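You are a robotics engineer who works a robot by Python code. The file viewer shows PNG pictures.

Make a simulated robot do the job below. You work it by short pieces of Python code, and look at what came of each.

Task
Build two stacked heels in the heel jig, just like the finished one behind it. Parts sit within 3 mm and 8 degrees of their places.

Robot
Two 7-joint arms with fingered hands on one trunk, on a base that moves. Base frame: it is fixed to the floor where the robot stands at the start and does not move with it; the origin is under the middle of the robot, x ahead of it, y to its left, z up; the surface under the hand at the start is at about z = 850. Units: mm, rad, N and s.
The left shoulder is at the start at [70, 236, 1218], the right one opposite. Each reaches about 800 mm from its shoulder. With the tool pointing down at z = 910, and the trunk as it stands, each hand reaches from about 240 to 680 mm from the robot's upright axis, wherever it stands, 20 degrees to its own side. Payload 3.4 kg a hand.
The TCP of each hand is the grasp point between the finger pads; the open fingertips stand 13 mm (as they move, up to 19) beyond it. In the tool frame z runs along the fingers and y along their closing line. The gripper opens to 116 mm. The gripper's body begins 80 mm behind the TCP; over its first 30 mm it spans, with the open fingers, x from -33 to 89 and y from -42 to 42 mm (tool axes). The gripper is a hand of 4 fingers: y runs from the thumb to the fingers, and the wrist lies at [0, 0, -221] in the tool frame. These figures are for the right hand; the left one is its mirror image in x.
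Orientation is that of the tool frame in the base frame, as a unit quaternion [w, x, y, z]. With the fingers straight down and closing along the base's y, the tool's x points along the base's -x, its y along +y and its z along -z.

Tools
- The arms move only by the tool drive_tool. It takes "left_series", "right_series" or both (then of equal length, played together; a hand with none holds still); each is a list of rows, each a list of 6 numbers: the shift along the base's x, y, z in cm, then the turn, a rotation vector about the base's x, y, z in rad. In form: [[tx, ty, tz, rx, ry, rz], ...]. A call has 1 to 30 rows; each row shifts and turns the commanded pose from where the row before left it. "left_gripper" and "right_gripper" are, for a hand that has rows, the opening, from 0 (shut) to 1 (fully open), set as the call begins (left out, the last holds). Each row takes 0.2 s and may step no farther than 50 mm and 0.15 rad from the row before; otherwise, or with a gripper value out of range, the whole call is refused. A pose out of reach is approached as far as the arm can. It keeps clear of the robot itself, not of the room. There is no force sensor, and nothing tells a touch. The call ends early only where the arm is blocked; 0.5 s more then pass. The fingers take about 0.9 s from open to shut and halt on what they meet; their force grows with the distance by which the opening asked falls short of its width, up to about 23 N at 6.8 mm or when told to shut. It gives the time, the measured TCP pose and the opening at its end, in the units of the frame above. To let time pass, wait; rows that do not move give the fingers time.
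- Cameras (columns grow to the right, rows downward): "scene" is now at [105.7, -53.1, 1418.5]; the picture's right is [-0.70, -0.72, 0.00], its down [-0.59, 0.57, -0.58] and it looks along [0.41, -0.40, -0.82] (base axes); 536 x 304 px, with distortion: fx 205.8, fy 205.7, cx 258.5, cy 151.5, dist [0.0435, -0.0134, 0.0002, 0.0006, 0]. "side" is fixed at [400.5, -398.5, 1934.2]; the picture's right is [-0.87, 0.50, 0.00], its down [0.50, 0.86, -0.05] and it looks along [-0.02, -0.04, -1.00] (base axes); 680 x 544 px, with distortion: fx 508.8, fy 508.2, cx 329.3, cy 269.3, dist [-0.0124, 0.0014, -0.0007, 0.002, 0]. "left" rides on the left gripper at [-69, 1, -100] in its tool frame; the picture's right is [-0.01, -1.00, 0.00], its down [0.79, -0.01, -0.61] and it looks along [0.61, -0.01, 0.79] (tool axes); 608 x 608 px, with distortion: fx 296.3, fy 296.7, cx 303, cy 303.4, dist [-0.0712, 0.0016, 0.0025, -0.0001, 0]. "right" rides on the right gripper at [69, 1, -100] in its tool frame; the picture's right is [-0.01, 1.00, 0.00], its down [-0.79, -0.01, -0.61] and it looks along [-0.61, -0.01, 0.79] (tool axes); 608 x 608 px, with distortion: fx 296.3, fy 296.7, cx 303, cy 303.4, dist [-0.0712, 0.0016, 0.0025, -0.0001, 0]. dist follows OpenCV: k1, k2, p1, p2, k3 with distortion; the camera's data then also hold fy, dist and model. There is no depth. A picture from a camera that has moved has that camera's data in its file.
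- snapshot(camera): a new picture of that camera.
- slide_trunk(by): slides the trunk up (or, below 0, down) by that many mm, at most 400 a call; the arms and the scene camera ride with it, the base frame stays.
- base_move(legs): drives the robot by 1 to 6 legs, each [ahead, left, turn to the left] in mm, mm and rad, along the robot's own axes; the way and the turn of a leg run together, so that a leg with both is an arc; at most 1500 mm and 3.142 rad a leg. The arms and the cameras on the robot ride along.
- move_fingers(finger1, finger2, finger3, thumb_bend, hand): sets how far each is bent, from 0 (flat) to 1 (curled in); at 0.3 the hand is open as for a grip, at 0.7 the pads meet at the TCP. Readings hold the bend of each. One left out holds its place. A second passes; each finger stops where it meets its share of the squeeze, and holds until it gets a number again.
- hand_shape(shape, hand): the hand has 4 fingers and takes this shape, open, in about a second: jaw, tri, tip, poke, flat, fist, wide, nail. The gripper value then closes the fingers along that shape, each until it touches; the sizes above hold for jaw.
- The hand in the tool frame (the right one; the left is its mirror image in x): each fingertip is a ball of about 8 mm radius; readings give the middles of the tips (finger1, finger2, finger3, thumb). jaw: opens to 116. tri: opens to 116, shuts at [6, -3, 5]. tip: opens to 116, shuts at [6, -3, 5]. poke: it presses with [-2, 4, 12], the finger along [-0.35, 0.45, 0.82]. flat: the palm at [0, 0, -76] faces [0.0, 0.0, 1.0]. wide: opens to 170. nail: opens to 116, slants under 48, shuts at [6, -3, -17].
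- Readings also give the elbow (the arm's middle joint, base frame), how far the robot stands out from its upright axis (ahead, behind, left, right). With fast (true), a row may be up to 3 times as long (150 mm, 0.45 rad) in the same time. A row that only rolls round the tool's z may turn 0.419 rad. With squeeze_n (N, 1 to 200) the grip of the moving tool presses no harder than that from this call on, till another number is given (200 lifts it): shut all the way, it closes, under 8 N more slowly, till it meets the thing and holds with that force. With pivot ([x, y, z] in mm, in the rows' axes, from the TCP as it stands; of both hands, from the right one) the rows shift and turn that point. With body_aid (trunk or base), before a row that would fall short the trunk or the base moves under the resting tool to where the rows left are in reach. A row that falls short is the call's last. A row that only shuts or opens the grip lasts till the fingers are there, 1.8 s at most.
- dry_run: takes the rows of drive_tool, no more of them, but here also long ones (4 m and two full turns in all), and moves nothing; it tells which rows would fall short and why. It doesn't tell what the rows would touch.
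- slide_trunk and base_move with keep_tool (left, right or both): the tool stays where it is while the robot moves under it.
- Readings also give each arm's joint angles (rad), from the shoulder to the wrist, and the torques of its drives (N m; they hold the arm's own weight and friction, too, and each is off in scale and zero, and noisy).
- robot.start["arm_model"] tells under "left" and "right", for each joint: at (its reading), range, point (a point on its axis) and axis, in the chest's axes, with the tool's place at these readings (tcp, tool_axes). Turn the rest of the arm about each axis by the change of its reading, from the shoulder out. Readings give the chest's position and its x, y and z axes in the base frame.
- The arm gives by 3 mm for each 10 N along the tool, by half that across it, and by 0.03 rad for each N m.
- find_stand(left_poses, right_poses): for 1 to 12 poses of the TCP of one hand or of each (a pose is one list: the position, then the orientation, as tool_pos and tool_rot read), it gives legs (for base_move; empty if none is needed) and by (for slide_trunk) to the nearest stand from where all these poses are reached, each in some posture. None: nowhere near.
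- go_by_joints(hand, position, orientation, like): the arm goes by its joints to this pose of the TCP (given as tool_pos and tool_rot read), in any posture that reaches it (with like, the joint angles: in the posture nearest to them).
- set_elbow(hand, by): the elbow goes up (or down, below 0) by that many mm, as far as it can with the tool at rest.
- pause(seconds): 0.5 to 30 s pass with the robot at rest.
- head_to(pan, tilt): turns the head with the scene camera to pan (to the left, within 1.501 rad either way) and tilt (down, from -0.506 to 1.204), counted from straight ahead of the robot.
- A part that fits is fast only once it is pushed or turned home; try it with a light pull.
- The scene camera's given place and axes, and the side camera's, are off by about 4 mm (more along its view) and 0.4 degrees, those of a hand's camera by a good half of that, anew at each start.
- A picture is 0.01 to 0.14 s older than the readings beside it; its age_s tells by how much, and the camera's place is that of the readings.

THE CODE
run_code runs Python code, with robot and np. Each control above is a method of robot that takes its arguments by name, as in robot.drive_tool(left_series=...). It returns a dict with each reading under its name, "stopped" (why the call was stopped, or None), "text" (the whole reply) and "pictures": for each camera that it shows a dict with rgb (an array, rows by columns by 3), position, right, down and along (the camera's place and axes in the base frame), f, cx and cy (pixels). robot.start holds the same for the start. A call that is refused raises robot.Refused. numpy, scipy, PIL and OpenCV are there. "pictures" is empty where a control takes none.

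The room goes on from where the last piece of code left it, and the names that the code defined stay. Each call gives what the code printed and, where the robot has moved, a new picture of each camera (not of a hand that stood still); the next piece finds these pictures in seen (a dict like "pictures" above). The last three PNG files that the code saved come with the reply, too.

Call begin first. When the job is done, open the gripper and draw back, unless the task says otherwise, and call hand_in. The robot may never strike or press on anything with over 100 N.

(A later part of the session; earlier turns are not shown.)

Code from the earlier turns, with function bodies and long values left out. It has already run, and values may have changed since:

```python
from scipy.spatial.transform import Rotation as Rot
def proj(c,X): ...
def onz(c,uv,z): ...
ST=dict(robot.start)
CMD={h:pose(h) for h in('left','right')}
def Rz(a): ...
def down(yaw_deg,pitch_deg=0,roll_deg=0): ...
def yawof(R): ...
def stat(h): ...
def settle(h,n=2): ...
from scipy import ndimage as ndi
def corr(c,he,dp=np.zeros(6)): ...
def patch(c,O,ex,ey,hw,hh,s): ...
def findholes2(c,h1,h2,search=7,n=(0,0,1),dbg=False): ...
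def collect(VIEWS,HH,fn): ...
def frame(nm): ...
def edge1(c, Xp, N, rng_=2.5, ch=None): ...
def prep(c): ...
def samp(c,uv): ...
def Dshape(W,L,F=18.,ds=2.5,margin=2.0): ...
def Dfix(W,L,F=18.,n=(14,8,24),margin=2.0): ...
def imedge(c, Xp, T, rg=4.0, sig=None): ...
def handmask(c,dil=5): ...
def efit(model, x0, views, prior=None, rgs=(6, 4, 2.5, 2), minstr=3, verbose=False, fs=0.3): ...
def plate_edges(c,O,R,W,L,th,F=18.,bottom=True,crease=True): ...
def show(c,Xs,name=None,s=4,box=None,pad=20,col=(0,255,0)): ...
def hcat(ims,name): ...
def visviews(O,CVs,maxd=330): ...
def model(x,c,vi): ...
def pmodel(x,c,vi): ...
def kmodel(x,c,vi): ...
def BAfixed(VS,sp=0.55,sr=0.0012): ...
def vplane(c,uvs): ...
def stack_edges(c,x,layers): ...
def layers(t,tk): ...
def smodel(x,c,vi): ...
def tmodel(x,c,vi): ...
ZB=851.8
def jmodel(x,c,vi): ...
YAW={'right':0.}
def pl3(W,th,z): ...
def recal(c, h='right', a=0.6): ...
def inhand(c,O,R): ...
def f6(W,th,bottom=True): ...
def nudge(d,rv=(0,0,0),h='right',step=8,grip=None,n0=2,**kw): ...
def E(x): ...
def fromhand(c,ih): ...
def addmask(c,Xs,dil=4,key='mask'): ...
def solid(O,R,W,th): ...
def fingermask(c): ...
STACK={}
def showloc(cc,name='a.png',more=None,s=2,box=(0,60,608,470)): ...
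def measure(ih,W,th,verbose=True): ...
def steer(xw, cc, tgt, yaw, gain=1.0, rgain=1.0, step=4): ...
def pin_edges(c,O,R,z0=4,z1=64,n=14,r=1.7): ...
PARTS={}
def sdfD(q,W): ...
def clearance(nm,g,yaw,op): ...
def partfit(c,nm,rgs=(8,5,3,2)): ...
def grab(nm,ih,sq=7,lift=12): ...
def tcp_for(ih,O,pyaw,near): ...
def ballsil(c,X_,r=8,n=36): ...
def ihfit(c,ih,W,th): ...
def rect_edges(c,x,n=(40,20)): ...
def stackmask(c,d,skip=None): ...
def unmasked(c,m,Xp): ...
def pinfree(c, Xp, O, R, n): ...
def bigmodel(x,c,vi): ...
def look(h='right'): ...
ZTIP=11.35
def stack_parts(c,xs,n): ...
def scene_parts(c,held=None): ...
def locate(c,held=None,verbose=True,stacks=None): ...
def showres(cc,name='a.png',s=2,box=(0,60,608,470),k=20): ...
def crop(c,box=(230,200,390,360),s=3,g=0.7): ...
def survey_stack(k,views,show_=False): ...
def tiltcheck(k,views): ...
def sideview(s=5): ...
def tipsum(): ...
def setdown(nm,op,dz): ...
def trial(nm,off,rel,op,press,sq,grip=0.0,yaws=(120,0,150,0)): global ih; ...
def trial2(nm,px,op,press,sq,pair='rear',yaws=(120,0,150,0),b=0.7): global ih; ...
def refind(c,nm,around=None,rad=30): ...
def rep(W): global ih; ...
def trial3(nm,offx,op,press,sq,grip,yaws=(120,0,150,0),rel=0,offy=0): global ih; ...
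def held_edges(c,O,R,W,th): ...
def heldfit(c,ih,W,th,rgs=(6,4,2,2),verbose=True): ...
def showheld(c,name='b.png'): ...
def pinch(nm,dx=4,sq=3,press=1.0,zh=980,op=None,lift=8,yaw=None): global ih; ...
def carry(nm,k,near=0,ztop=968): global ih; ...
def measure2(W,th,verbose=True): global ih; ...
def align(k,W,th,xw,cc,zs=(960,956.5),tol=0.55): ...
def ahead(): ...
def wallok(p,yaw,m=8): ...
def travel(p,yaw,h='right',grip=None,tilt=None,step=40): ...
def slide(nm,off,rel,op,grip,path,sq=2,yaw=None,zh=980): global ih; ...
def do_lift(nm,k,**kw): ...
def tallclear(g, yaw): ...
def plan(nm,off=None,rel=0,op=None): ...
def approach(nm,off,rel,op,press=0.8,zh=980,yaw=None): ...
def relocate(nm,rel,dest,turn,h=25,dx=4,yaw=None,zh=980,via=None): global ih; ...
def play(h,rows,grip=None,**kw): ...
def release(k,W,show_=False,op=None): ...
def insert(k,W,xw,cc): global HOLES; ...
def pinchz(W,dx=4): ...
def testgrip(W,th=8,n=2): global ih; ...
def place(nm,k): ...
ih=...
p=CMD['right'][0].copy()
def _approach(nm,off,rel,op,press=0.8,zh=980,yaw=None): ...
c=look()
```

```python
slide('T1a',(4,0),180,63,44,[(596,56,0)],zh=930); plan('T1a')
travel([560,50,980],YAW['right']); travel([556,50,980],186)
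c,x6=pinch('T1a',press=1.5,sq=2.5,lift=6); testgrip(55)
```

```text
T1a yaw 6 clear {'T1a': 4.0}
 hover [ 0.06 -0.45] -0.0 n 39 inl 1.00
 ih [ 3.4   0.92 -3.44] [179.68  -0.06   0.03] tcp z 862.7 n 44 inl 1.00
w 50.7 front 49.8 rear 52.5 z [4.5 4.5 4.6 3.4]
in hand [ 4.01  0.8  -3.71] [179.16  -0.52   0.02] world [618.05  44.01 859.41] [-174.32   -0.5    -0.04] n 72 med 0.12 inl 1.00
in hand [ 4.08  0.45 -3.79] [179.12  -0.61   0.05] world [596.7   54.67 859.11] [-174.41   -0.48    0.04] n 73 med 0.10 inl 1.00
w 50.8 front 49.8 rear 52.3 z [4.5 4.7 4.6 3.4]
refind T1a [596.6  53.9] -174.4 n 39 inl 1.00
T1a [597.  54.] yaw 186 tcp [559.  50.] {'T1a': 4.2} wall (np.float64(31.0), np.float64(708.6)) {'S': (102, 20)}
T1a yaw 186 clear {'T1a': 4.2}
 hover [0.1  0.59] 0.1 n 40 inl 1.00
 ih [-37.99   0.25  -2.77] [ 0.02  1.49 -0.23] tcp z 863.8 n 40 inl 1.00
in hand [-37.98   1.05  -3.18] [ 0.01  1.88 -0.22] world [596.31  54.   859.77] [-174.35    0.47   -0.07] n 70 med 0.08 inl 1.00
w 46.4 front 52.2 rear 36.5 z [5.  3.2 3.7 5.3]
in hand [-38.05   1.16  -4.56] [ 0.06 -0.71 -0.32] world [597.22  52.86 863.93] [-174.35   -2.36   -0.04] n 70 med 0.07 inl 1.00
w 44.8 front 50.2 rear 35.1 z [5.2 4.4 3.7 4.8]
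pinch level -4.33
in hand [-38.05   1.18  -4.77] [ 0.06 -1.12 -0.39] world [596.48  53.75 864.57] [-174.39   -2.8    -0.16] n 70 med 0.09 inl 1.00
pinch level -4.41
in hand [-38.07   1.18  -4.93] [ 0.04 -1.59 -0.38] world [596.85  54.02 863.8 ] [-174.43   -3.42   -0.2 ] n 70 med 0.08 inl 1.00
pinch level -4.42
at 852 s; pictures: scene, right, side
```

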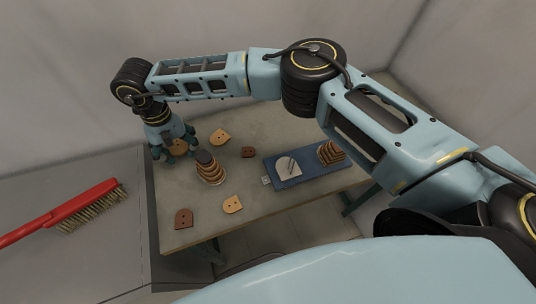

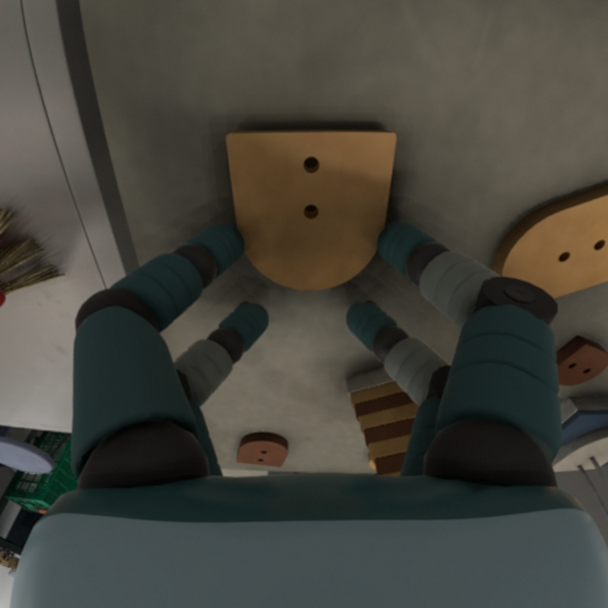

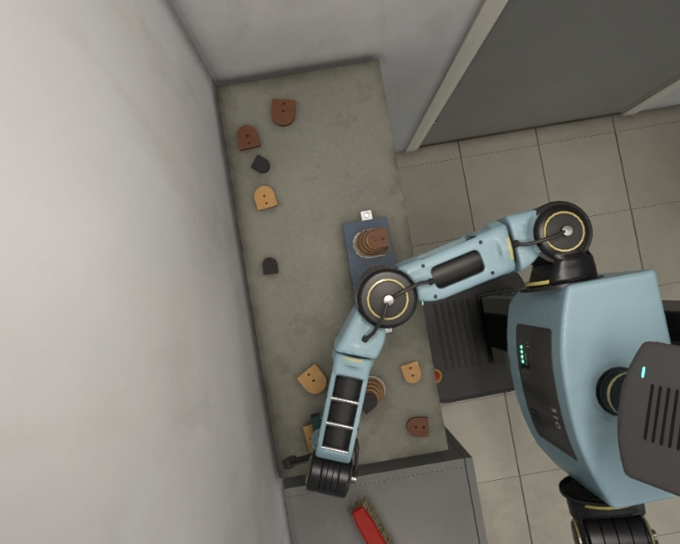

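```python
x=place('T1a','L'); stat('right')
```

```text
t 860.0 ih [-38.1   1.1  -7.9] [ 0.  -7.8 -0.2] 0.98 | world [ 404.71 -205.76  964.74] [ 0.1 -6.5 -0.1] | loc 152 0.85 [-0.3  0.2  0.1]
t 861.1 ih [-38.1   1.1  -8.1] [ 0.  -8.3 -0.3] 0.99 | world [ 403.35 -203.43  959.3 ] [ 0.1 -1.   0.1] | loc 147 0.87 [-1.6  0.1 -1.2]
t 861.8 ih [-38.    1.1  -8.1] [ 0.  -8.2 -0.2] 0.99 | world [ 403.45 -205.16  957.08] [ 0.1 -0.3 -0.1] | loc 145 0.87 [-1.6 -0.4 -0.1]
t 862.5 ih [-38.    1.1  -8. ] [ 0.  -8.3 -0.1] 0.98 | world [ 402.93 -205.28  956.06] [0.1 0.  0.3] | loc 142 0.89 [-1.9 -1.  -0.5]
t 863.2 ih [-38.    1.1  -8.1] [ 0.  -8.3 -0.4] 0.98 | world [ 404.11 -204.45  955.81] [ 0.1  0.1 -0.1] | loc 146 0.89 [-1.5  0.3  0.3]
target [ 403.68 -204.5 ] err [0.43 0.05]
t 864.1 ih [-38.    1.1  -8.1] [ 0.  -8.2 -0.4] 0.98 | world [ 403.62 -204.36  952.87] [ 0.1  0.2 -0.1] | loc 145 0.86 [-1.7 -0.6 -0.2]
t 865.0 ih [-38.    1.1  -8. ] [ 0.  -8.2 -0.4] 1.00 | world [ 403.29 -204.41  950.36] [ 0.1  0.2 -0.2] | loc 147 0.95 [-2.  -0.5  0.5]
t 866.1 ih [-38.    1.1  -8.1] [ 0.  -8.3 -0.4] 1.00 | world [ 403.42 -204.15  946.11] [ 0.1  0.1 -0.2] | loc 129 0.91 [-1.5  0.   0.5]
  slide [ 404.9  -204.81  931.02] outline off by 0.1 px w 44.8
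  slide [ 404.15 -204.16  916.55] outline off by 0.2 px w 44.8
  slide [ 403.29 -204.39  901.75] outline off by 0.2 px w 44.9
  slide [ 403.47 -204.87  887.54] outline off by 0.2 px w 44.9
  slide [ 403.23 -204.02  884.77] outline off by 0.3 px w 44.9
stack L 1 base [ 403.4  -204.57] -1.49 moved [-0.28 -0.07] | top layer [-0.59 -0.14] dz 0.87 yaw 1.19 inl 0.89
stack now [ 403.46 -204.56] -0.85
right pos [ 410.9 -211.6  978.5] yaw 89.9 err [ 2.3 -2.1 -1.5] roterr [-0.22  0.29 -0.12] w 65.8 elbow [ 304. -499. 1192.] q [ 1.95  1.09 -1.71  2.4  -1.31  1.58  1.31]
at 881 s; pictures: scene, right, side, a.png
```

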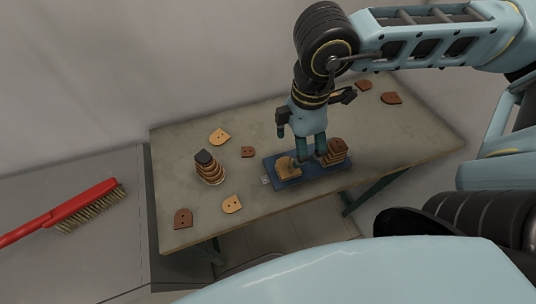

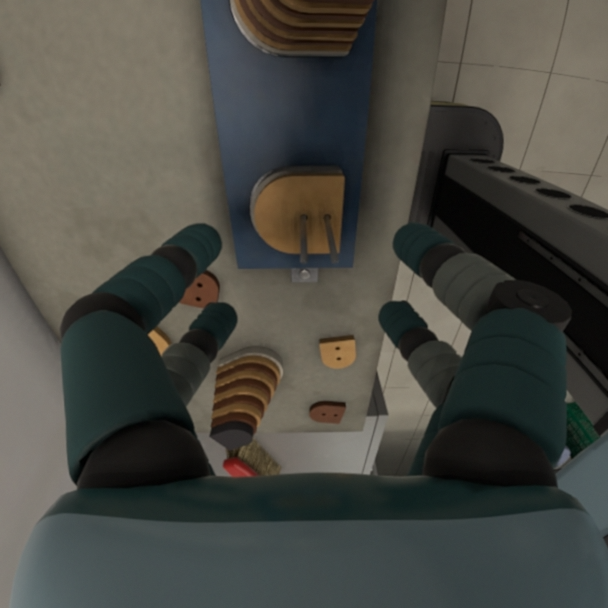

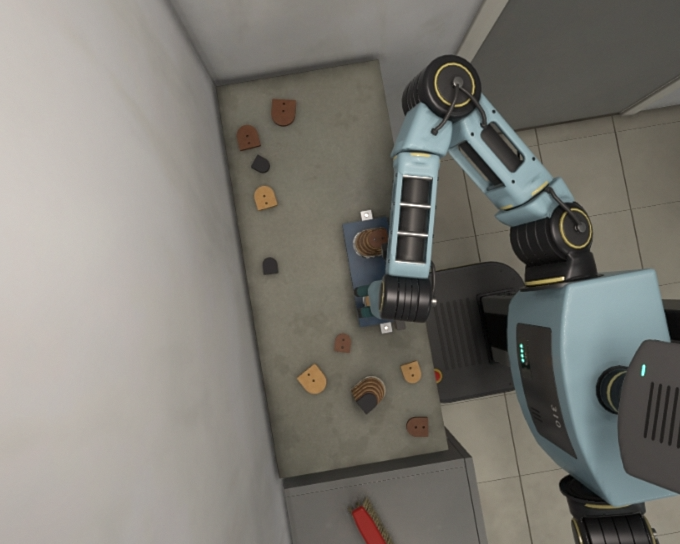

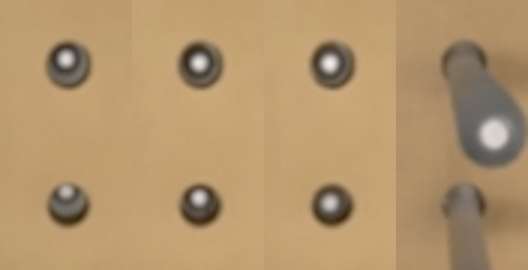

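```python
STACK['L']=(np.array([403.5,-204.55,876.06,np.radians(-0.3)]),1)
plan('B2a'); c,x6=pinch('B2a',press=1.5,sq=2.5,lift=6); stat('right'); testgrip(52,n=1)
```

```text
B2a [ 545. -646.] yaw 77 tcp [ 554. -611.] {'B4b': 6.4, 'B2a': 4.2} wall (np.float64(61.2), np.float64(21.2)) {}
B2a yaw 77 clear {'B4b': 6.4, 'B2a': 4.2}
 hover [-0.1 -0.2] -0.7 n 40 inl 1.00
 ih [-36.68  -0.22  -3.06] [ 0.26  1.59 -0.01] tcp z 863.7 n 40 inl 1.00
in hand [-36.63   0.53  -2.9 ] [ 0.06  2.2  -0.25] world [ 544.65 -645.81  860.13] [76.38  0.84 -0.29] n 70 med 0.10 inl 1.00
w 44.4 front 46.7 rear 34.4 z [4.3 4.7 4.1 4.5]
in hand [-36.64   0.62  -3.62] [ 0.06 -0.1  -0.16] world [ 544.64 -646.26  866.31] [76.48 -1.64 -0.14] n 70 med 0.10 inl 1.00
w 44.3 front 46.7 rear 34.4 z [4.3 4.7 4.1 4.5]
right pos [ 554.5 -611.7  872. ] yaw 76.3 err [ 2.4 -0.7  1.4] roterr [-0.03  0.31 -0.15] w 44.3 elbow [ 266. -523. 1137.] q [ 1.57  1.29 -1.74  1.06 -1.46  1.42  0.01]
pinch level -3.59
in hand [-36.61   0.63  -4.02] [ 0.07 -0.84 -0.03] world [ 544.36 -646.84  864.36] [76.47 -2.48  0.16] n 70 med 0.09 inl 1.00
pinch level -3.77
at 895 s; pictures: scene, right, side
```

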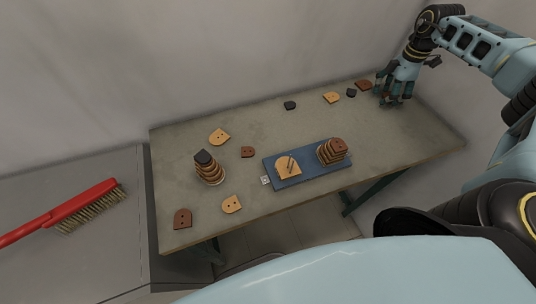

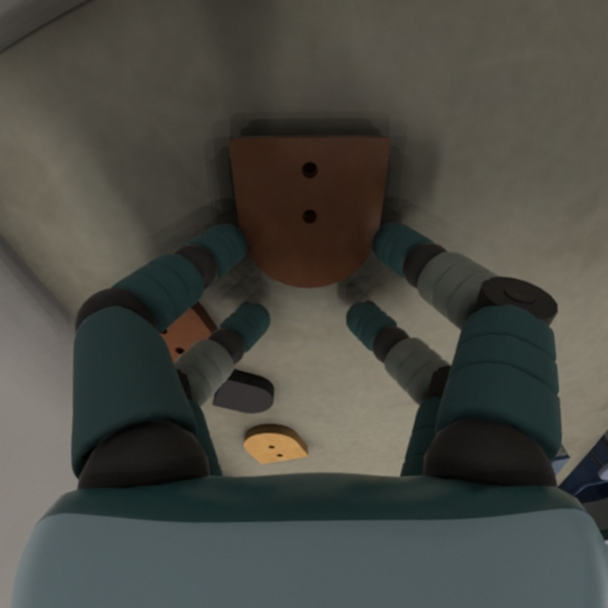

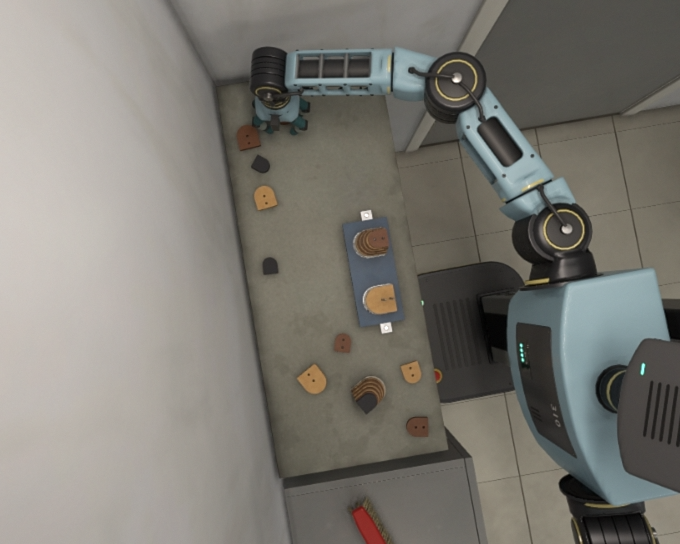

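```python
x=place('B2a','L')
plan('T3a'); plan('T3a',off=(5.8,0),rel=-90,op=57); plan('T3a',off=(4,0),rel=0); plan('T3a',off=(34.5,0),rel=180)
```

```text
t 901.2 ih [-36.1   0.8  -7.6] [ 0.1 -8.3 -0.4] 0.83 | world [ 404.19 -203.05  964.01] [-0.1 -7.5 -0.3] | loc 148 0.89 [-0.5  0.  -0.3]
t 902.3 ih [-36.1   0.6  -7.8] [ 0.  -8.9  0.6] 0.89 | world [ 402.44 -205.65  959.83] [-0.5 -1.5  0.8] | loc 146 0.87 [-1.6 -0.3  0.7]
t 903.2 ih [-36.1   0.7  -7.7] [ 0.1 -8.9  0.3] 0.91 | world [ 403.2  -204.78  956.05] [-0.4 -0.1 -0.1] | loc 142 0.87 [-1.3 -0.3 -0.1]
target [ 403.5  -204.55] err [-0.3  -0.23]
t 904.1 ih [-36.1   0.7  -7.7] [ 0.1 -8.9  0.3] 0.93 | world [ 403.84 -205.41  952.54] [-0.4 -0.2  0. ] | loc 145 0.91 [-1.7 -0.6 -0.1]
t 905.0 ih [-36.4   0.7  -6.5] [ 0.1 -5.1 -0.1] 0.93 | world [ 404.07 -204.83  951.82] [-0.5  3.6 -0.5] | loc 144 0.92 [-1.4 -0.1 -0.3]
Traceback (most recent call last):
  File "code82", line 2, in <module>
    x=place('B2a','L')
  File "code73", line 6, in place
    xw,cc=insert(k,W,xw,cc); return release(k,W)
          ~~~~~~^^^^^^^^^^^
  File "code72", line 16, in insert
    if z0-xw[2]<0.35*d or abs(ih[1][1]-p0)>4: hcat(ims,'a.png'); raise RuntimeError('blocked at the pin tips?')
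                                                                 ^^^^^^^^^^^^^^^^^^^^^^^^^^^^^^^^^^^^^^^^^^^^^^
RuntimeError: blocked at the pin tips?
at 905 s; pictures: scene, right, side, a.png
```

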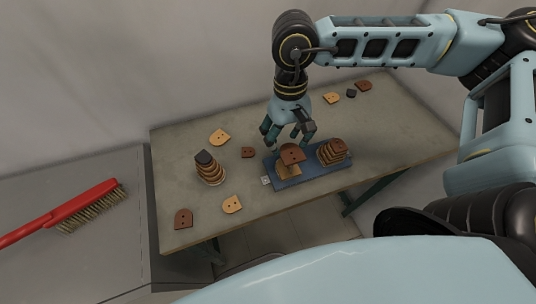

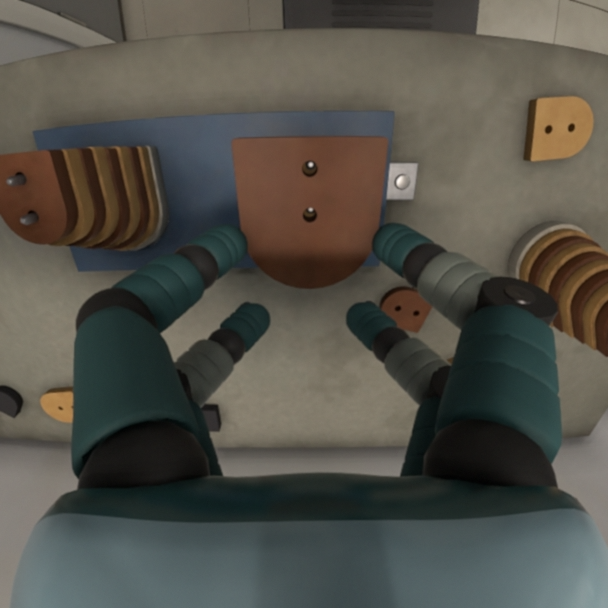

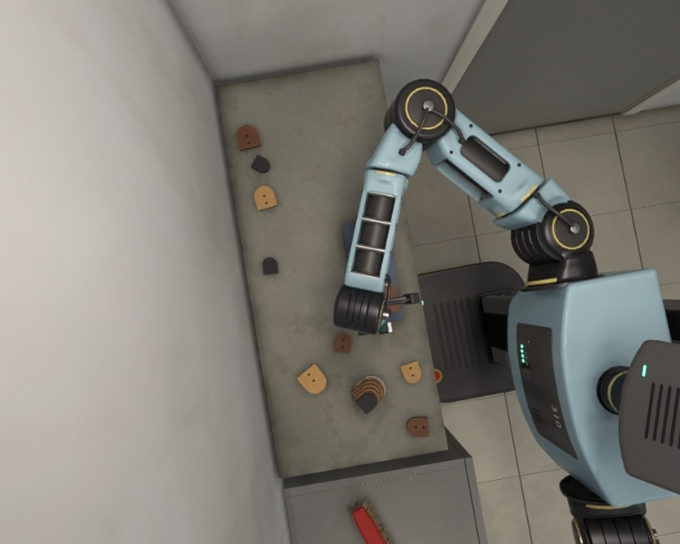

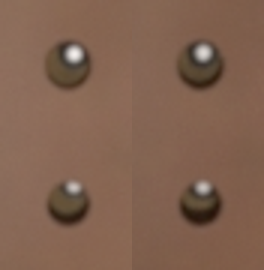

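```python
def blob(c,uv,r=7):
    g=c['rgb'].astype(float); g=g[...,2]; x0,y0=int(round(uv[0])),int(round(uv[1])); P_=g[y0-r:y0+r+1,x0-r:x0+r+1]
    yy,xx=np.mgrid[-r:r+1,-r:r+1]; P_=ndi.gaussian_filter(P_,0.6); i,j=np.unravel_index((P_*(np.hypot(xx,yy)<=r)).argmax(),P_.shape)
    m=np.hypot(xx-xx[i,j],yy-yy[i,j])<4; w=np.maximum(P_-(0.6*P_[i,j]+0.4*P_[m].min()),0)*m
    return np.array([x0+(w*xx).sum()/w.sum(),y0+(w*yy).sum()/w.sum()]),P_[i,j]
def tipcheck(cc,xw,ztip=946.0):
    R=E(xw); out=[]
    for sg in(-8,8):
        Hh=xw[:3]+R@[sg,0,0]; Hb=Hh+R[:,2]*(ztip-Hh[2]); uv,v=blob(cc,proj(cc,Hb),6); Xt=onz(cc,uv,ztip)[0]
        out.append(Xt-Hb); print('  pin',sg,'tip',Xt[:2],'tip minus hole axis',(Xt-Hb)[:2],'bright %.0f'%v)
    return np.array(out)
xw,cc=measure2(52,8); tipcheck(cc,xw); showres(cc); print(STACK['L'])
```

```text
t 905.0 ih [-36.4   0.7  -6.5] [ 0.1 -5.1 -0.1] 0.93 | world [ 404.04 -204.8   951.84] [-0.5  3.6 -0.4] | loc 144 0.91 [-1.5 -0.  -0.3]
  pin -8 tip [ 394.99 -204.29] tip minus hole axis [-0.67  0.49] bright 186
  pin 8 tip [ 410.99 -204.45] tip minus hole axis [-0.7   0.45] bright 153
(array([ 403.5 , -204.55,  876.06,   -0.01]), 1)
at 905 s; pictures: a.png
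```

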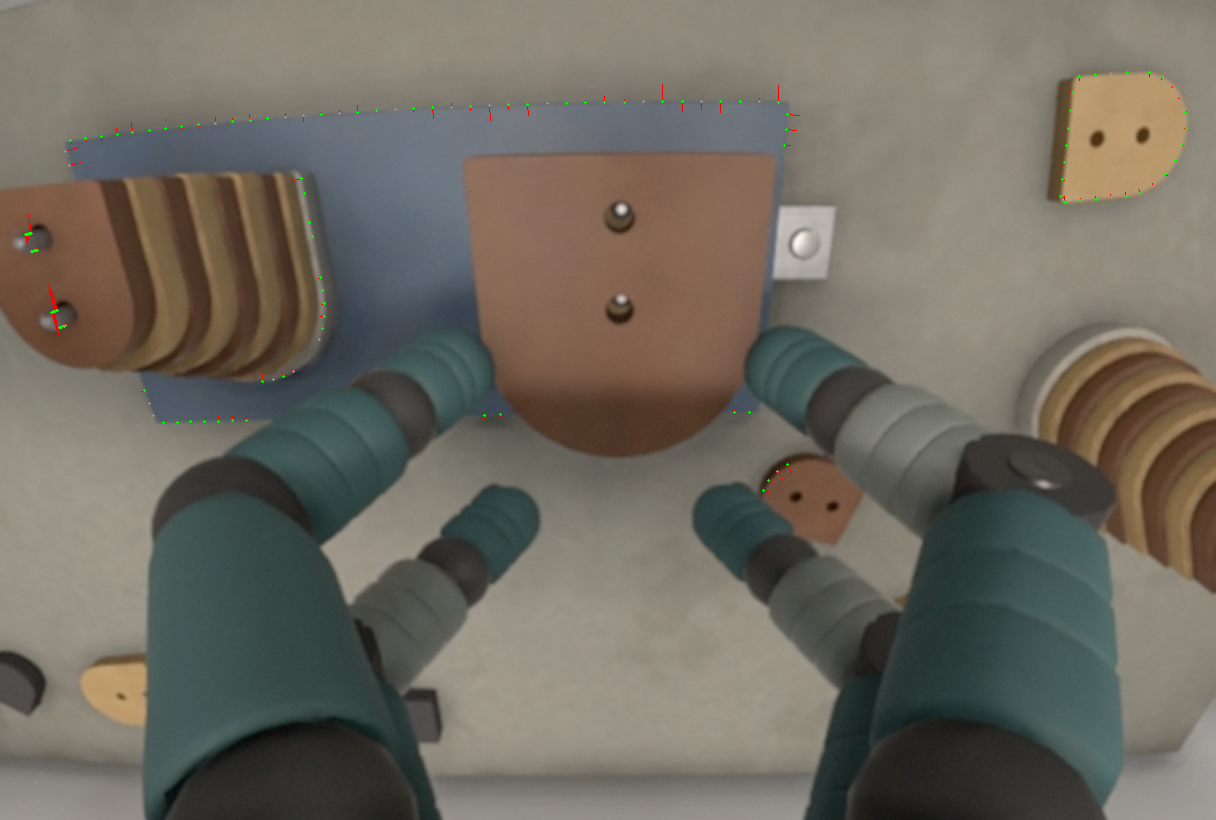

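```python
def tipupdate(k,cc,xw,a=0.6,verbose=True):
    xs,n=STACK[k]; R=E(xw); got=[]
    for sg in(-8,8):
        Xe=xs[:3]+Rz(xs[3])@[sg,0,70]; uv,v=blob(cc,proj(cc,Xe),5); Hh=xw[:3]+R@[sg,0,0]
        seen_=np.linalg.norm(onz(cc,uv,Hh[2])[0]-Hh)<1.75 or Hh[2]<946
        if v>110 and seen_: got.append((onz(cc,uv,946.0)[0]-Xe)[:2])
    if got:
        d=np.mean(got,0)
        if np.linalg.norm(d)<1.6: xs[:2]+=a*d
        if verbose: print('   tips',len(got),'off the stored place by',d)
def insert(k,W,xw,cc,steps=(2.5,2.5,2.5,3.5)):
    xs,n=STACK[k]; ims=[]; p0=ih[1][1]; seat=xs[2]+8*(n+1)
    def cr(cc,xw):
        uv=proj(cc,xw[:3]).astype(int); return crop(cc,(uv[0]-22,uv[1]-45,uv[0]+22,uv[1]+45),3)
    for d in steps:
        if xw[2]<946.8: break
        tipupdate(k,cc,xw)
        e=xs[:2]-xw[:2]; z0=xw[2]; nudge([0.45*e[0],0.45*e[1],-d],step=2); xw,cc=measure2(W,8); ims.append(cr(cc,xw))
        if abs(ih[1][1]-p0)>3: hcat(ims,'a.png'); raise RuntimeError('blocked at the pin tips?')
    if xw[2]>948.5: hcat(ims,'a.png'); raise RuntimeError('not down')
    ihf=(ih[0].copy(),ih[1].copy())
    zs=list(np.linspace(xw[2],seat+3,int(np.ceil(max(xw[2]-seat-3,0)/18))+1)[1:])+[seat+0.3]
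    for z in zs:
        if z>xw[2]: continue
        e=xs[:2]-xw[:2]; nudge(np.r_[0.6*e,z-xw[2]],step=4)
        c=look(); x0=fromhand(c,ihf); cc=locate(c,(x0[:3],E(x0),W,8),verbose=False); xw=fromhand(cc,ihf)
        Xp,T,ok=held_edges(c,x0[:3],E(x0),W,8); ok[-28:]=False; pp_,nn,mm=imedge(c,Xp,T,3); r=abs(((pp_-proj(c,Xp))*nn).sum(1))[ok&(mm>2)]
        print('  slide',xw[:3],'outline off by %.1f px'%np.median(r),'w',ST['right_gripper_width'])
        if abs(xw[2]-z)>2.5: hcat(ims,'a.png'); raise RuntimeError('odd slide')
    ims.append(cr(cc,xw)); hcat(ims,'a.png')
    return xw,cc
STACK['L']=(np.array([403.05,-204.4,876.06,np.radians(-0.5)]),1); xs=STACK['L'][0]
steer(xw,cc,[xs[0],xs[1],951.8],xs[3],gain=0.8,rgain=0.9); xw,cc=measure2(52,8); tipcheck(cc,xw)
xw,cc=insert('L',52,xw,cc); x=release('L',52)
plan('T3a'); plan('T3a',off=(5.8,0),rel=-90,op=57); plan('T3a',off=(4,0),rel=0); plan('T3a',off=(34.5,0),rel=180)
```

```text
t 905.7 ih [-36.1   0.8  -7.6] [ 0.  -8.5 -0.2] 0.90 | world [ 403.3  -204.24  950.13] [-0.6 -3.   0.1] | loc 145 0.87 [-1.4 -1.  -0. ]
  pin -8 tip [ 395.15 -204.38] tip minus hole axis [-0.35 -0.22] bright 191
  pin 8 tip [ 411.07 -204.5 ] tip minus hole axis [-0.45 -0.18] bright 130
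   tips 2 off the stored place by [ 0.06 -0.04]
t 906.6 ih [-37.4   1.2  -7.4] [  0.5 -11.9  -4.2] 0.69 | world [ 401.87 -203.82  948.45] [-0.1 -6.4 -3.9] | loc 142 0.89 [-1.  -0.4  0.5]
Traceback (most recent call last):
  File "code84", line 35, in <module>
    xw,cc=insert('L',52,xw,cc); x=release('L',52)
          ~~~~~~^^^^^^^^^^^^^^
  File "code84", line 20, in insert
    if abs(ih[1][1]-p0)>3: hcat(ims,'a.png'); raise RuntimeError('blocked at the pin tips?')
                                              ^^^^^^^^^^^^^^^^^^^^^^^^^^^^^^^^^^^^^^^^^^^^^^
RuntimeError: blocked at the pin tips?
at 907 s; pictures: scene, right, side, a.png
```

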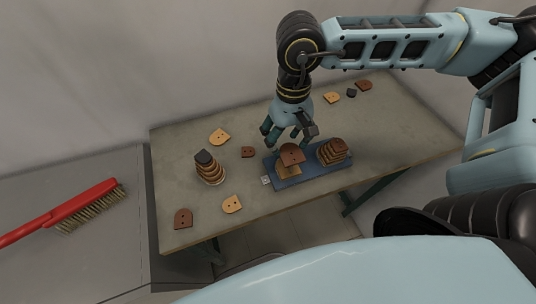

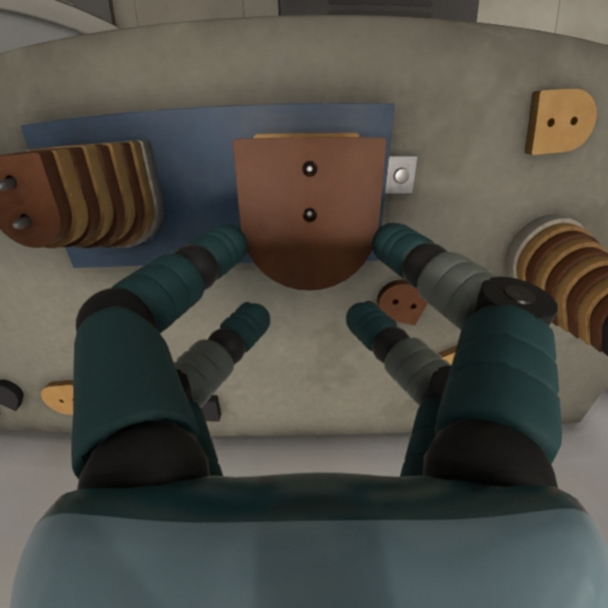

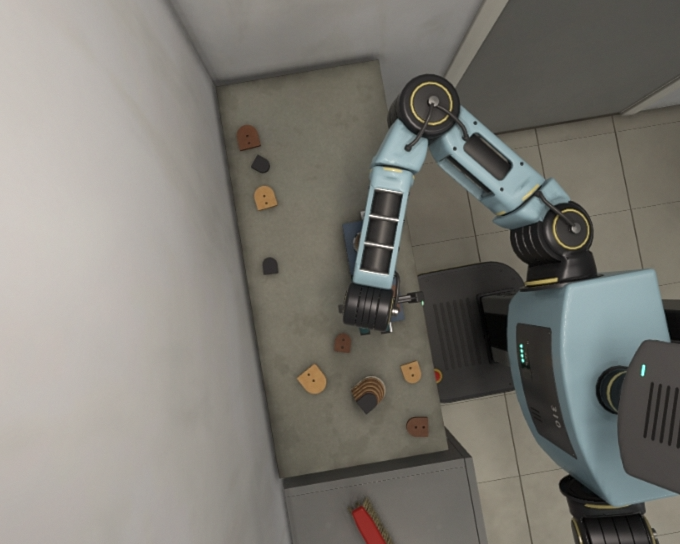

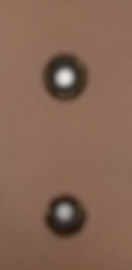

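```python
def slidedown(k,W,ihf):
    xs,n=STACK[k]; seat=xs[2]+8*(n+1)
    def meas():
        c=look(); x0=fromhand(c,ihf); cc=locate(c,(x0[:3],E(x0),W,8),verbose=False); xw=fromhand(cc,ihf)
        Xp,T,ok=held_edges(c,x0[:3],E(x0),W,8); ok[-28:]=False; pp_,nn,mm=imedge(c,Xp,T,3); r=abs(((pp_-proj(c,Xp))*nn).sum(1))[ok&(mm>2)]
        print('  slide',xw[:3],np.degrees(xw[3:]).round(1),'outline off by %.1f px'%np.median(r),'w',ST['right_gripper_width']); return xw,cc
    xw,cc=meas()
    if abs(xw[4:]).max()>0.025: steer(xw,cc,[xs[0],xs[1],xw[2]-2],xs[3],gain=0.6,rgain=0.9); xw,cc=meas()
    zs=list(np.linspace(xw[2],seat+3,int(np.ceil(max(xw[2]-seat-3,0)/18))+1)[1:])+[seat+0.3]
    for z in zs:
        if z>xw[2]: continue
        e=xs[:2]-xw[:2]; nudge(np.r_[0.6*e,z-xw[2]],step=4); xw,cc=meas()
        if abs(xw[2]-z)>2.5: raise RuntimeError('odd slide')
    return xw,cc
def insert(k,W,xw,cc,steps=(2.5,2.5,2.5,3.5)):
    global ih
    xs,n=STACK[k]; ims=[]; ihf=(ih[0].copy(),ih[1].copy())
    def cr(cc,xw):
        uv=proj(cc,xw[:3]).astype(int); return crop(cc,(uv[0]-22,uv[1]-45,uv[0]+22,uv[1]+45),3)
    for d in steps:
        if xw[2]<947.5: break
        tipupdate(k,cc,xw)
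        e=xs[:2]-xw[:2]; nudge([0.45*e[0],0.45*e[1],-d],step=2); xw,cc=measure2(W,8); ims.append(cr(cc,xw))
        if ih[1][1]-ihf[1][1]>5: hcat(ims,'a.png'); raise RuntimeError('blocked at the pin tips?')
        if cc['hf'][0]['inl']<0.8 or ih[1][1]-ihf[1][1]<-2.5: ih=ihf; xw=fromhand(cc,ih)
    hcat(ims,'a.png')
    if xw[2]>948.8: raise RuntimeError('not down')
    return slidedown(k,W,ihf)
ih=(np.array([-36.1,0.75,-7.6]),np.array([0.05,-8.6,0.]))
xw,cc=slidedown('L',52,ih); x=release('L',52)
plan('T3a'); plan('T3a',off=(5.8,0),rel=-90,op=57); plan('T3a',off=(4,0),rel=0); plan('T3a',off=(34.5,0),rel=180)
```

```text
slide [ 403.16 -204.26  948.07] [-0.5 -3.1  0.3] outline off by 0.2 px w 43.7
  slide [ 403.77 -204.98  945.83] [-0.5 -0.5 -0.1] outline off by 0.1 px w 43.7
  slide [ 402.96 -204.09  928.6 ] [-0.5 -0.3 -0.1] outline off by 0.2 px w 43.6
  slide [ 403.61 -204.03  911.76] [-0.5 -0.2 -0.1] outline off by 0.3 px w 43.6
  slide [ 403.44 -204.83  895.26] [-0.5 -0.5 -0.1] outline off by 0.7 px w 43.6
  slide [ 403.08 -204.85  892.77] [-0.5 -0.5 -0.1] outline off by 0.2 px w 43.6
stack L 2 base [ 403.53 -204.16] -0.64 moved [0.45 0.26] | top layer [-0.43 -1.08] dz 0.04 yaw -0.28 inl 0.83
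stack now [ 403.44 -204.21] -0.59
T3a [584. -69.] yaw 119 tcp [567. -39.] {'T3a': 4.2, 'S': 12.0} wall (np.float64(46.5), np.float64(599.7)) {'S': (85, -3)}
T3a [584. -69.] yaw 29 tcp [581. -64.] {'T3a': 3.7} wall (np.float64(47.0), np.float64(591.2)) {'S': (54, 8)}
T3a [584. -69.] yaw 119 tcp [582. -65.] {'T3a': 4.0} wall (np.float64(31.7), np.float64(573.0)) {}
T3a [584. -69.] yaw 299 tcp [567. -39.] {'T3a': 4.2, 'S': 12.0} wall (np.float64(46.5), np.float64(630.7)) {'S': (27, -3)}
at 922 s; pictures: scene, right, side
```

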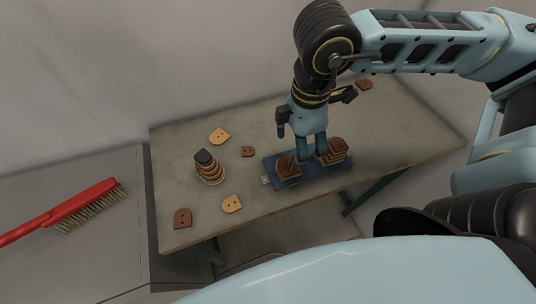

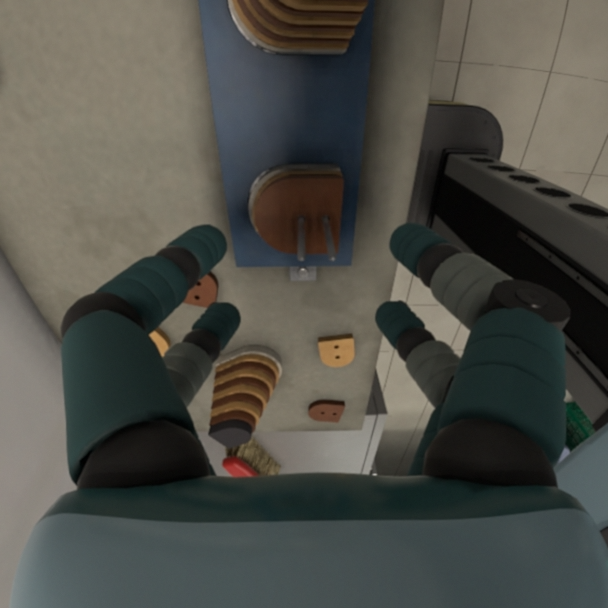

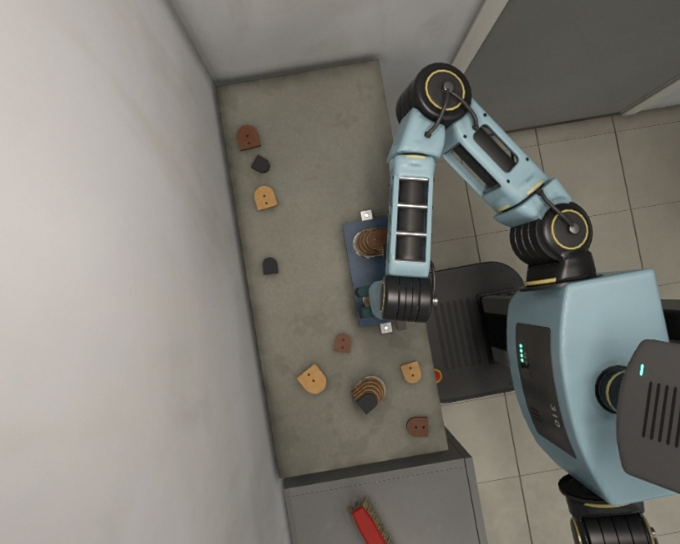

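```python
STACK['L']=(np.array([403.25,-204.3,876.06,np.radians(-0.55)]),2)
slide('T3a',(3,0),0,57,36,[(582,-160,0),(565,-235,-90)]); plan('T3a')
c,x6=pinch('T3a',press=1.5,sq=2.5,lift=6,zh=900); testgrip(49,n=1)
```

```text
T3a yaw 119 clear {'T3a': 4.0}
 hover [0.53 0.64] 0.1 n 40 inl 1.00
 ih [-3.19  0.45 -3.74] [0.06 0.54 0.01] tcp z 863.0 n 68 inl 1.00
w 45.3 front 45.8 rear 43.2 z [5.1 4.1 4.7 5.7]
in hand [-3.32  0.1  -3.6 ] [-0.38  0.3   0.05] world [583.57 -66.9  859.57] [118.71   0.19   0.07] n 82 med 0.09 inl 1.00
in hand [-3.31  0.09 -3.8 ] [-0.35  0.03  0.07] world [ 583.68 -159.73  860.53] [118.8    0.09   0.38] n 80 med 0.09 inl 1.00
w 45.3 front 45.8 rear 43.2 z [5.1 4.1 4.7 5.7]
in hand [-3.39  0.12 -3.86] [-0.23  0.03 -0.2 ] world [ 566.04 -237.2   860.4 ] [29.28  0.22 -0.26] n 81 med 0.09 inl 1.00
w 45.2 front 45.8 rear 43.2 z [5.1 4.1 4.7 5.7]
refind T3a [ 566.18 -237.06] 29.1 n 68 inl 1.00
T3a [ 566. -237.] yaw 29 tcp [ 596. -220.] {'T3a': 4.2} wall (np.float64(31.9), np.float64(434.6)) {}
T3a yaw 29 clear {'T3a': 4.2}
 hover [0.61 0.16] -0.1 n 40 inl 1.00
 ih [-35.21   0.06  -3.19] [-0.17  1.52 -0.03] tcp z 863.9 n 40 inl 1.00
in hand [-35.34   0.91  -3.17] [-0.03  1.81 -0.05] world [ 564.91 -235.81  859.84] [29.33  0.32  0.03] n 70 med 0.09 inl 1.00
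w 41.6 front 45.7 rear 31.9 z [4.3 3.8 3.8 3.7]
in hand [-35.35   0.88  -4.13] [-0.02 -0.8   0.08] world [ 565.56 -238.45  865.24] [29.3  -2.46  0.16] n 71 med 0.08 inl 1.00
w 41.4 front 45.1 rear 31.9 z [4.3 3.8 3.8 5.2]
pinch level -3.91
in hand [-35.36   0.88  -4.26] [-0.06 -1.13  0.09] world [ 565.02 -235.4   864.56] [28.98 -2.76  0.18] n 71 med 0.06 inl 1.00
pinch level -3.95
at 950 s; pictures: scene, right, side
```

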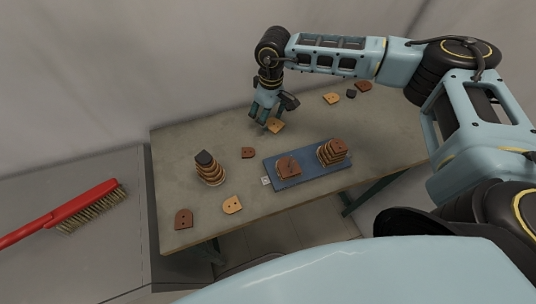

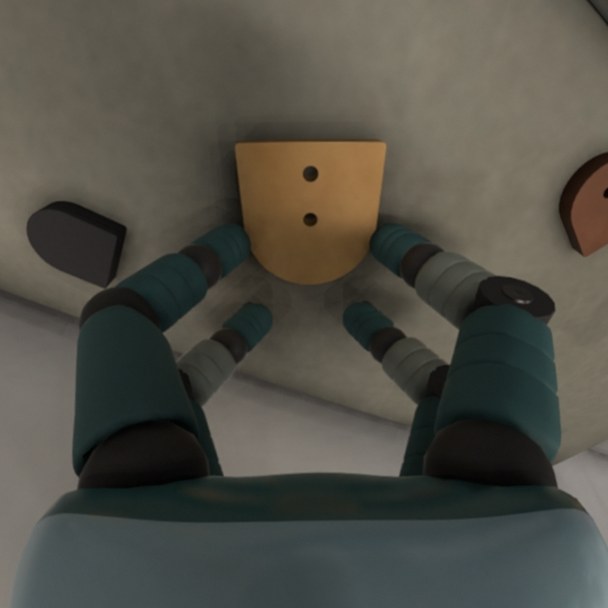

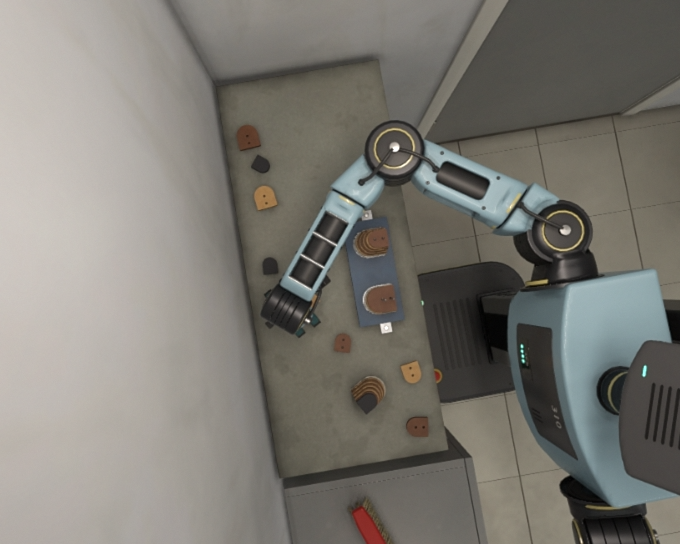

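```python
x=place('T3a','L')
plan('B4b',off=(7.5,-19),rel=90,op=62); plan('B4b',off=(7.5,19),rel=90,op=62); plan('T5b',off=(3.5,0),rel=90,op=50); plan('T5b',off=(6,-19),rel=90,op=57); plan('Ka',off=(0,-19),rel=90,op=44)
```

```text
t 954.3 ih [-35.3   0.9  -5. ] [-0.1 -2.5  0.2] 1.00 | world [ 403.01 -205.75  967.41] [-0.6 -1.5  0. ] | loc 103 0.81 [-0.3 -0.   0.7]
t 955.4 ih [-35.3   0.9  -4.9] [-0.1 -2.5  0.2] 1.00 | world [ 403.02 -204.42  960.87] [-0.6 -0.6  0.4] | loc 149 0.87 [-1.  -0.8  0. ]
t 956.3 ih [-35.3   0.9  -4.9] [-0.1 -2.6  0.2] 1.00 | world [ 402.77 -203.51  956.57] [-0.6  0.  -0. ] | loc 152 0.88 [-1.3 -0.6 -0. ]
t 957.0 ih [-35.3   0.9  -4.8] [-0.1 -2.6  0.2] 1.00 | world [ 403.49 -203.92  956.18] [-0.6  0.1 -0. ] | loc 147 0.88 [-0.6 -0.2 -0.4]
target [ 403.25 -204.3 ] err [0.24 0.38]
t 957.9 ih [-35.4   0.9  -4.8] [-0.1 -2.6  0.3] 1.00 | world [ 403.46 -204.59  953.43] [-0.6 -0.   0.1] | loc 151 0.90 [-1.9 -0.3  0.8]
t 958.8 ih [-35.3   0.9  -4.9] [-0.1 -2.6  0.3] 1.00 | world [ 403.14 -204.68  950.83] [-0.5  0.2  0.1] | loc 154 0.79 [-0.9 -0.2 -0.4]
   tips 1 off the stored place by [-0.12 -0.31]
t 959.7 ih [-35.3   0.9  -4.9] [-0.1 -2.6  0.3] 1.00 | world [ 402.72 -204.84  949.42] [-0.5  0.1  0.1] | loc 150 0.87 [-0.9 -0.6 -0.2]
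   tips 1 off the stored place by [-0.26 -0.15]
t 960.6 ih [-35.4   0.9  -4.8] [-0.1 -2.8  0.3] 1.00 | world [ 403.32 -204.61  945.71] [-0.5 -0.1  0.1] | loc 125 0.86 [-0.4 -1.   0.1]
  slide [ 403.45 -204.67  945.73] [-0.6  0.1  0. ] outline off by 0.1 px w 41.4
  slide [ 403.2  -204.59  931.12] [-0.6  0.3 -0. ] outline off by 0.1 px w 41.4
  slide [ 402.64 -204.77  917.4 ] [-0.6  0.2 -0. ] outline off by 0.1 px w 41.4
  slide [ 401.9  -204.62  901.59] [-0.5 -1.4  0.2] outline off by 0.2 px w 41.4
  slide [ 403.9  -204.33  902.28] [-0.6  0.  -0. ] outline off by 0.1 px w 41.4
stack L 3 base [ 403.27 -204.35] -2.14 moved [0.25 0.23] | top layer [0.11 0.31] dz -0.01 yaw 2.08 inl 0.90
stack now [ 403.22 -204.4 ] -1.51
B4b [ 632. -590.] yaw 5 tcp [ 613. -599.] {'B4b': 5.5, 'Kb': 3.7} wall (np.float64(20.2), np.float64(60.1)) {}
B4b [ 632. -590.] yaw 5 tcp [ 651. -596.] {'B4b': 5.5, 'Kb': 3.7} wall (np.float64(-17.6), np.float64(63.2)) {}
T5b [ 615. -455.] yaw 8 tcp [ 616. -459.] {'T5b': 3.5} wall (np.float64(16.7), np.float64(198.5)) {}
T5b [ 615. -455.] yaw 8 tcp [ 598. -464.] {'T5b': 4.5, 'Kb': 10.7} wall (np.float64(35.1), np.float64(193.3)) {}
Ka [ 630. -315.] yaw -2 tcp [ 611. -315.] {'Ka': 4.0} wall (np.float64(23.2), np.float64(345.4)) {}
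at 974 s; pictures: scene, right, side, a.png
```

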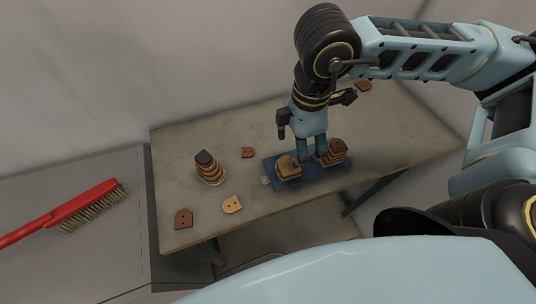

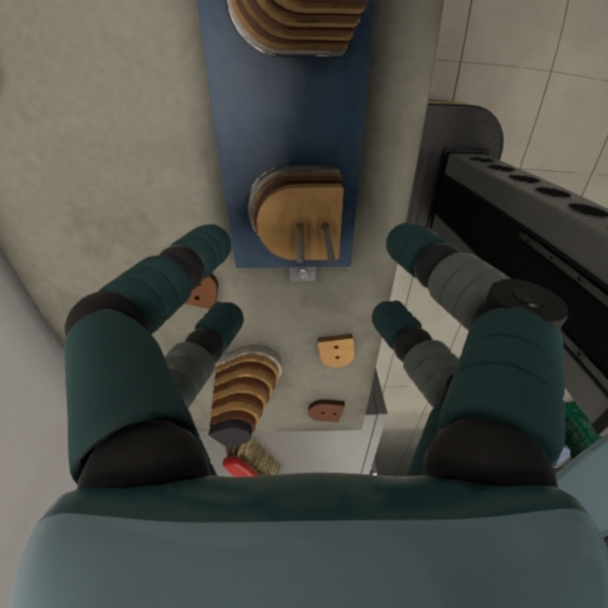

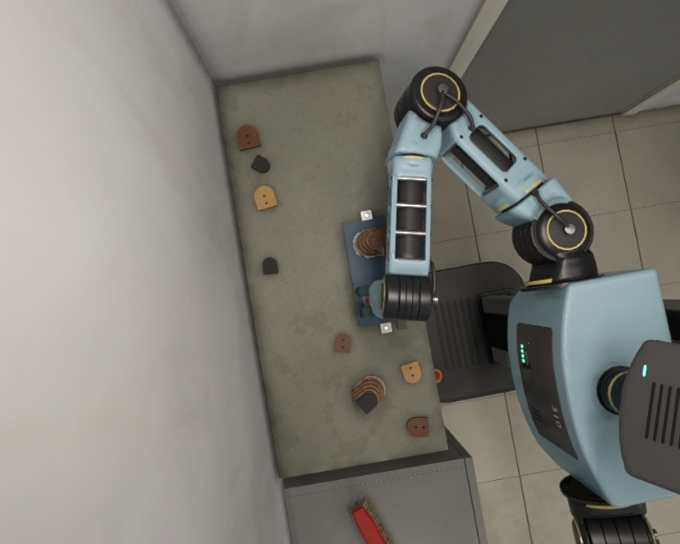

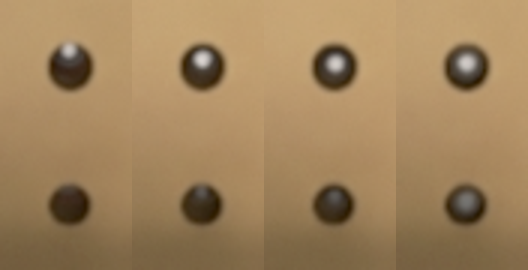

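```python
STACK['L']=(np.array([403.1,-204.5,876.06,np.radians(-0.6)]),3)
slide('B4b',(7.5,-19),90,61,40,[(626,-606,0),(545,-606,0),(490,-560,45),(470,-520,90)]); plan('B4b')
```

```text
B4b yaw 5 clear {'B4b': 5.0, 'Kb': 4.0}
 hover [-2.54 -0.01] -0.2 n 47 inl 0.62
Traceback (most recent call last):
  File "code88", line 3, in <module>
    slide('B4b',(7.5,-19),90,61,40,[(626,-606,0),(545,-606,0),(490,-560,45),(470,-520,90)]); plan('B4b')
    ~~~~~^^^^^^^^^^^^^^^^^^^^^^^^^^^^^^^^^^^^^^^^^^^^^^^^^^^^^^^^^^^^^^^^^^^^^^^^^^^^^^^^^^
  File "code62", line 17, in slide
    ih,c=approach(nm,off,rel,op,press=0.3,yaw=yaw,zh=zh)
         ~~~~~~~~^^^^^^^^^^^^^^^^^^^^^^^^^^^^^^^^^^^^^^^
  File "code65", line 7, in approach
    return _approach(nm,off,rel,op,press,zh,yaw)
  File "code78", line 16, in _approach
    o=m(xn,c,0); show(c,o[1][o[3]],'a.png',s=3,pad=60); raise RuntimeError('part not where expected')
                                                        ^^^^^^^^^^^^^^^^^^^^^^^^^^^^^^^^^^^^^^^^^^^^^
RuntimeError: part not where expected
at 979 s; pictures: scene, right, side, a.png
```

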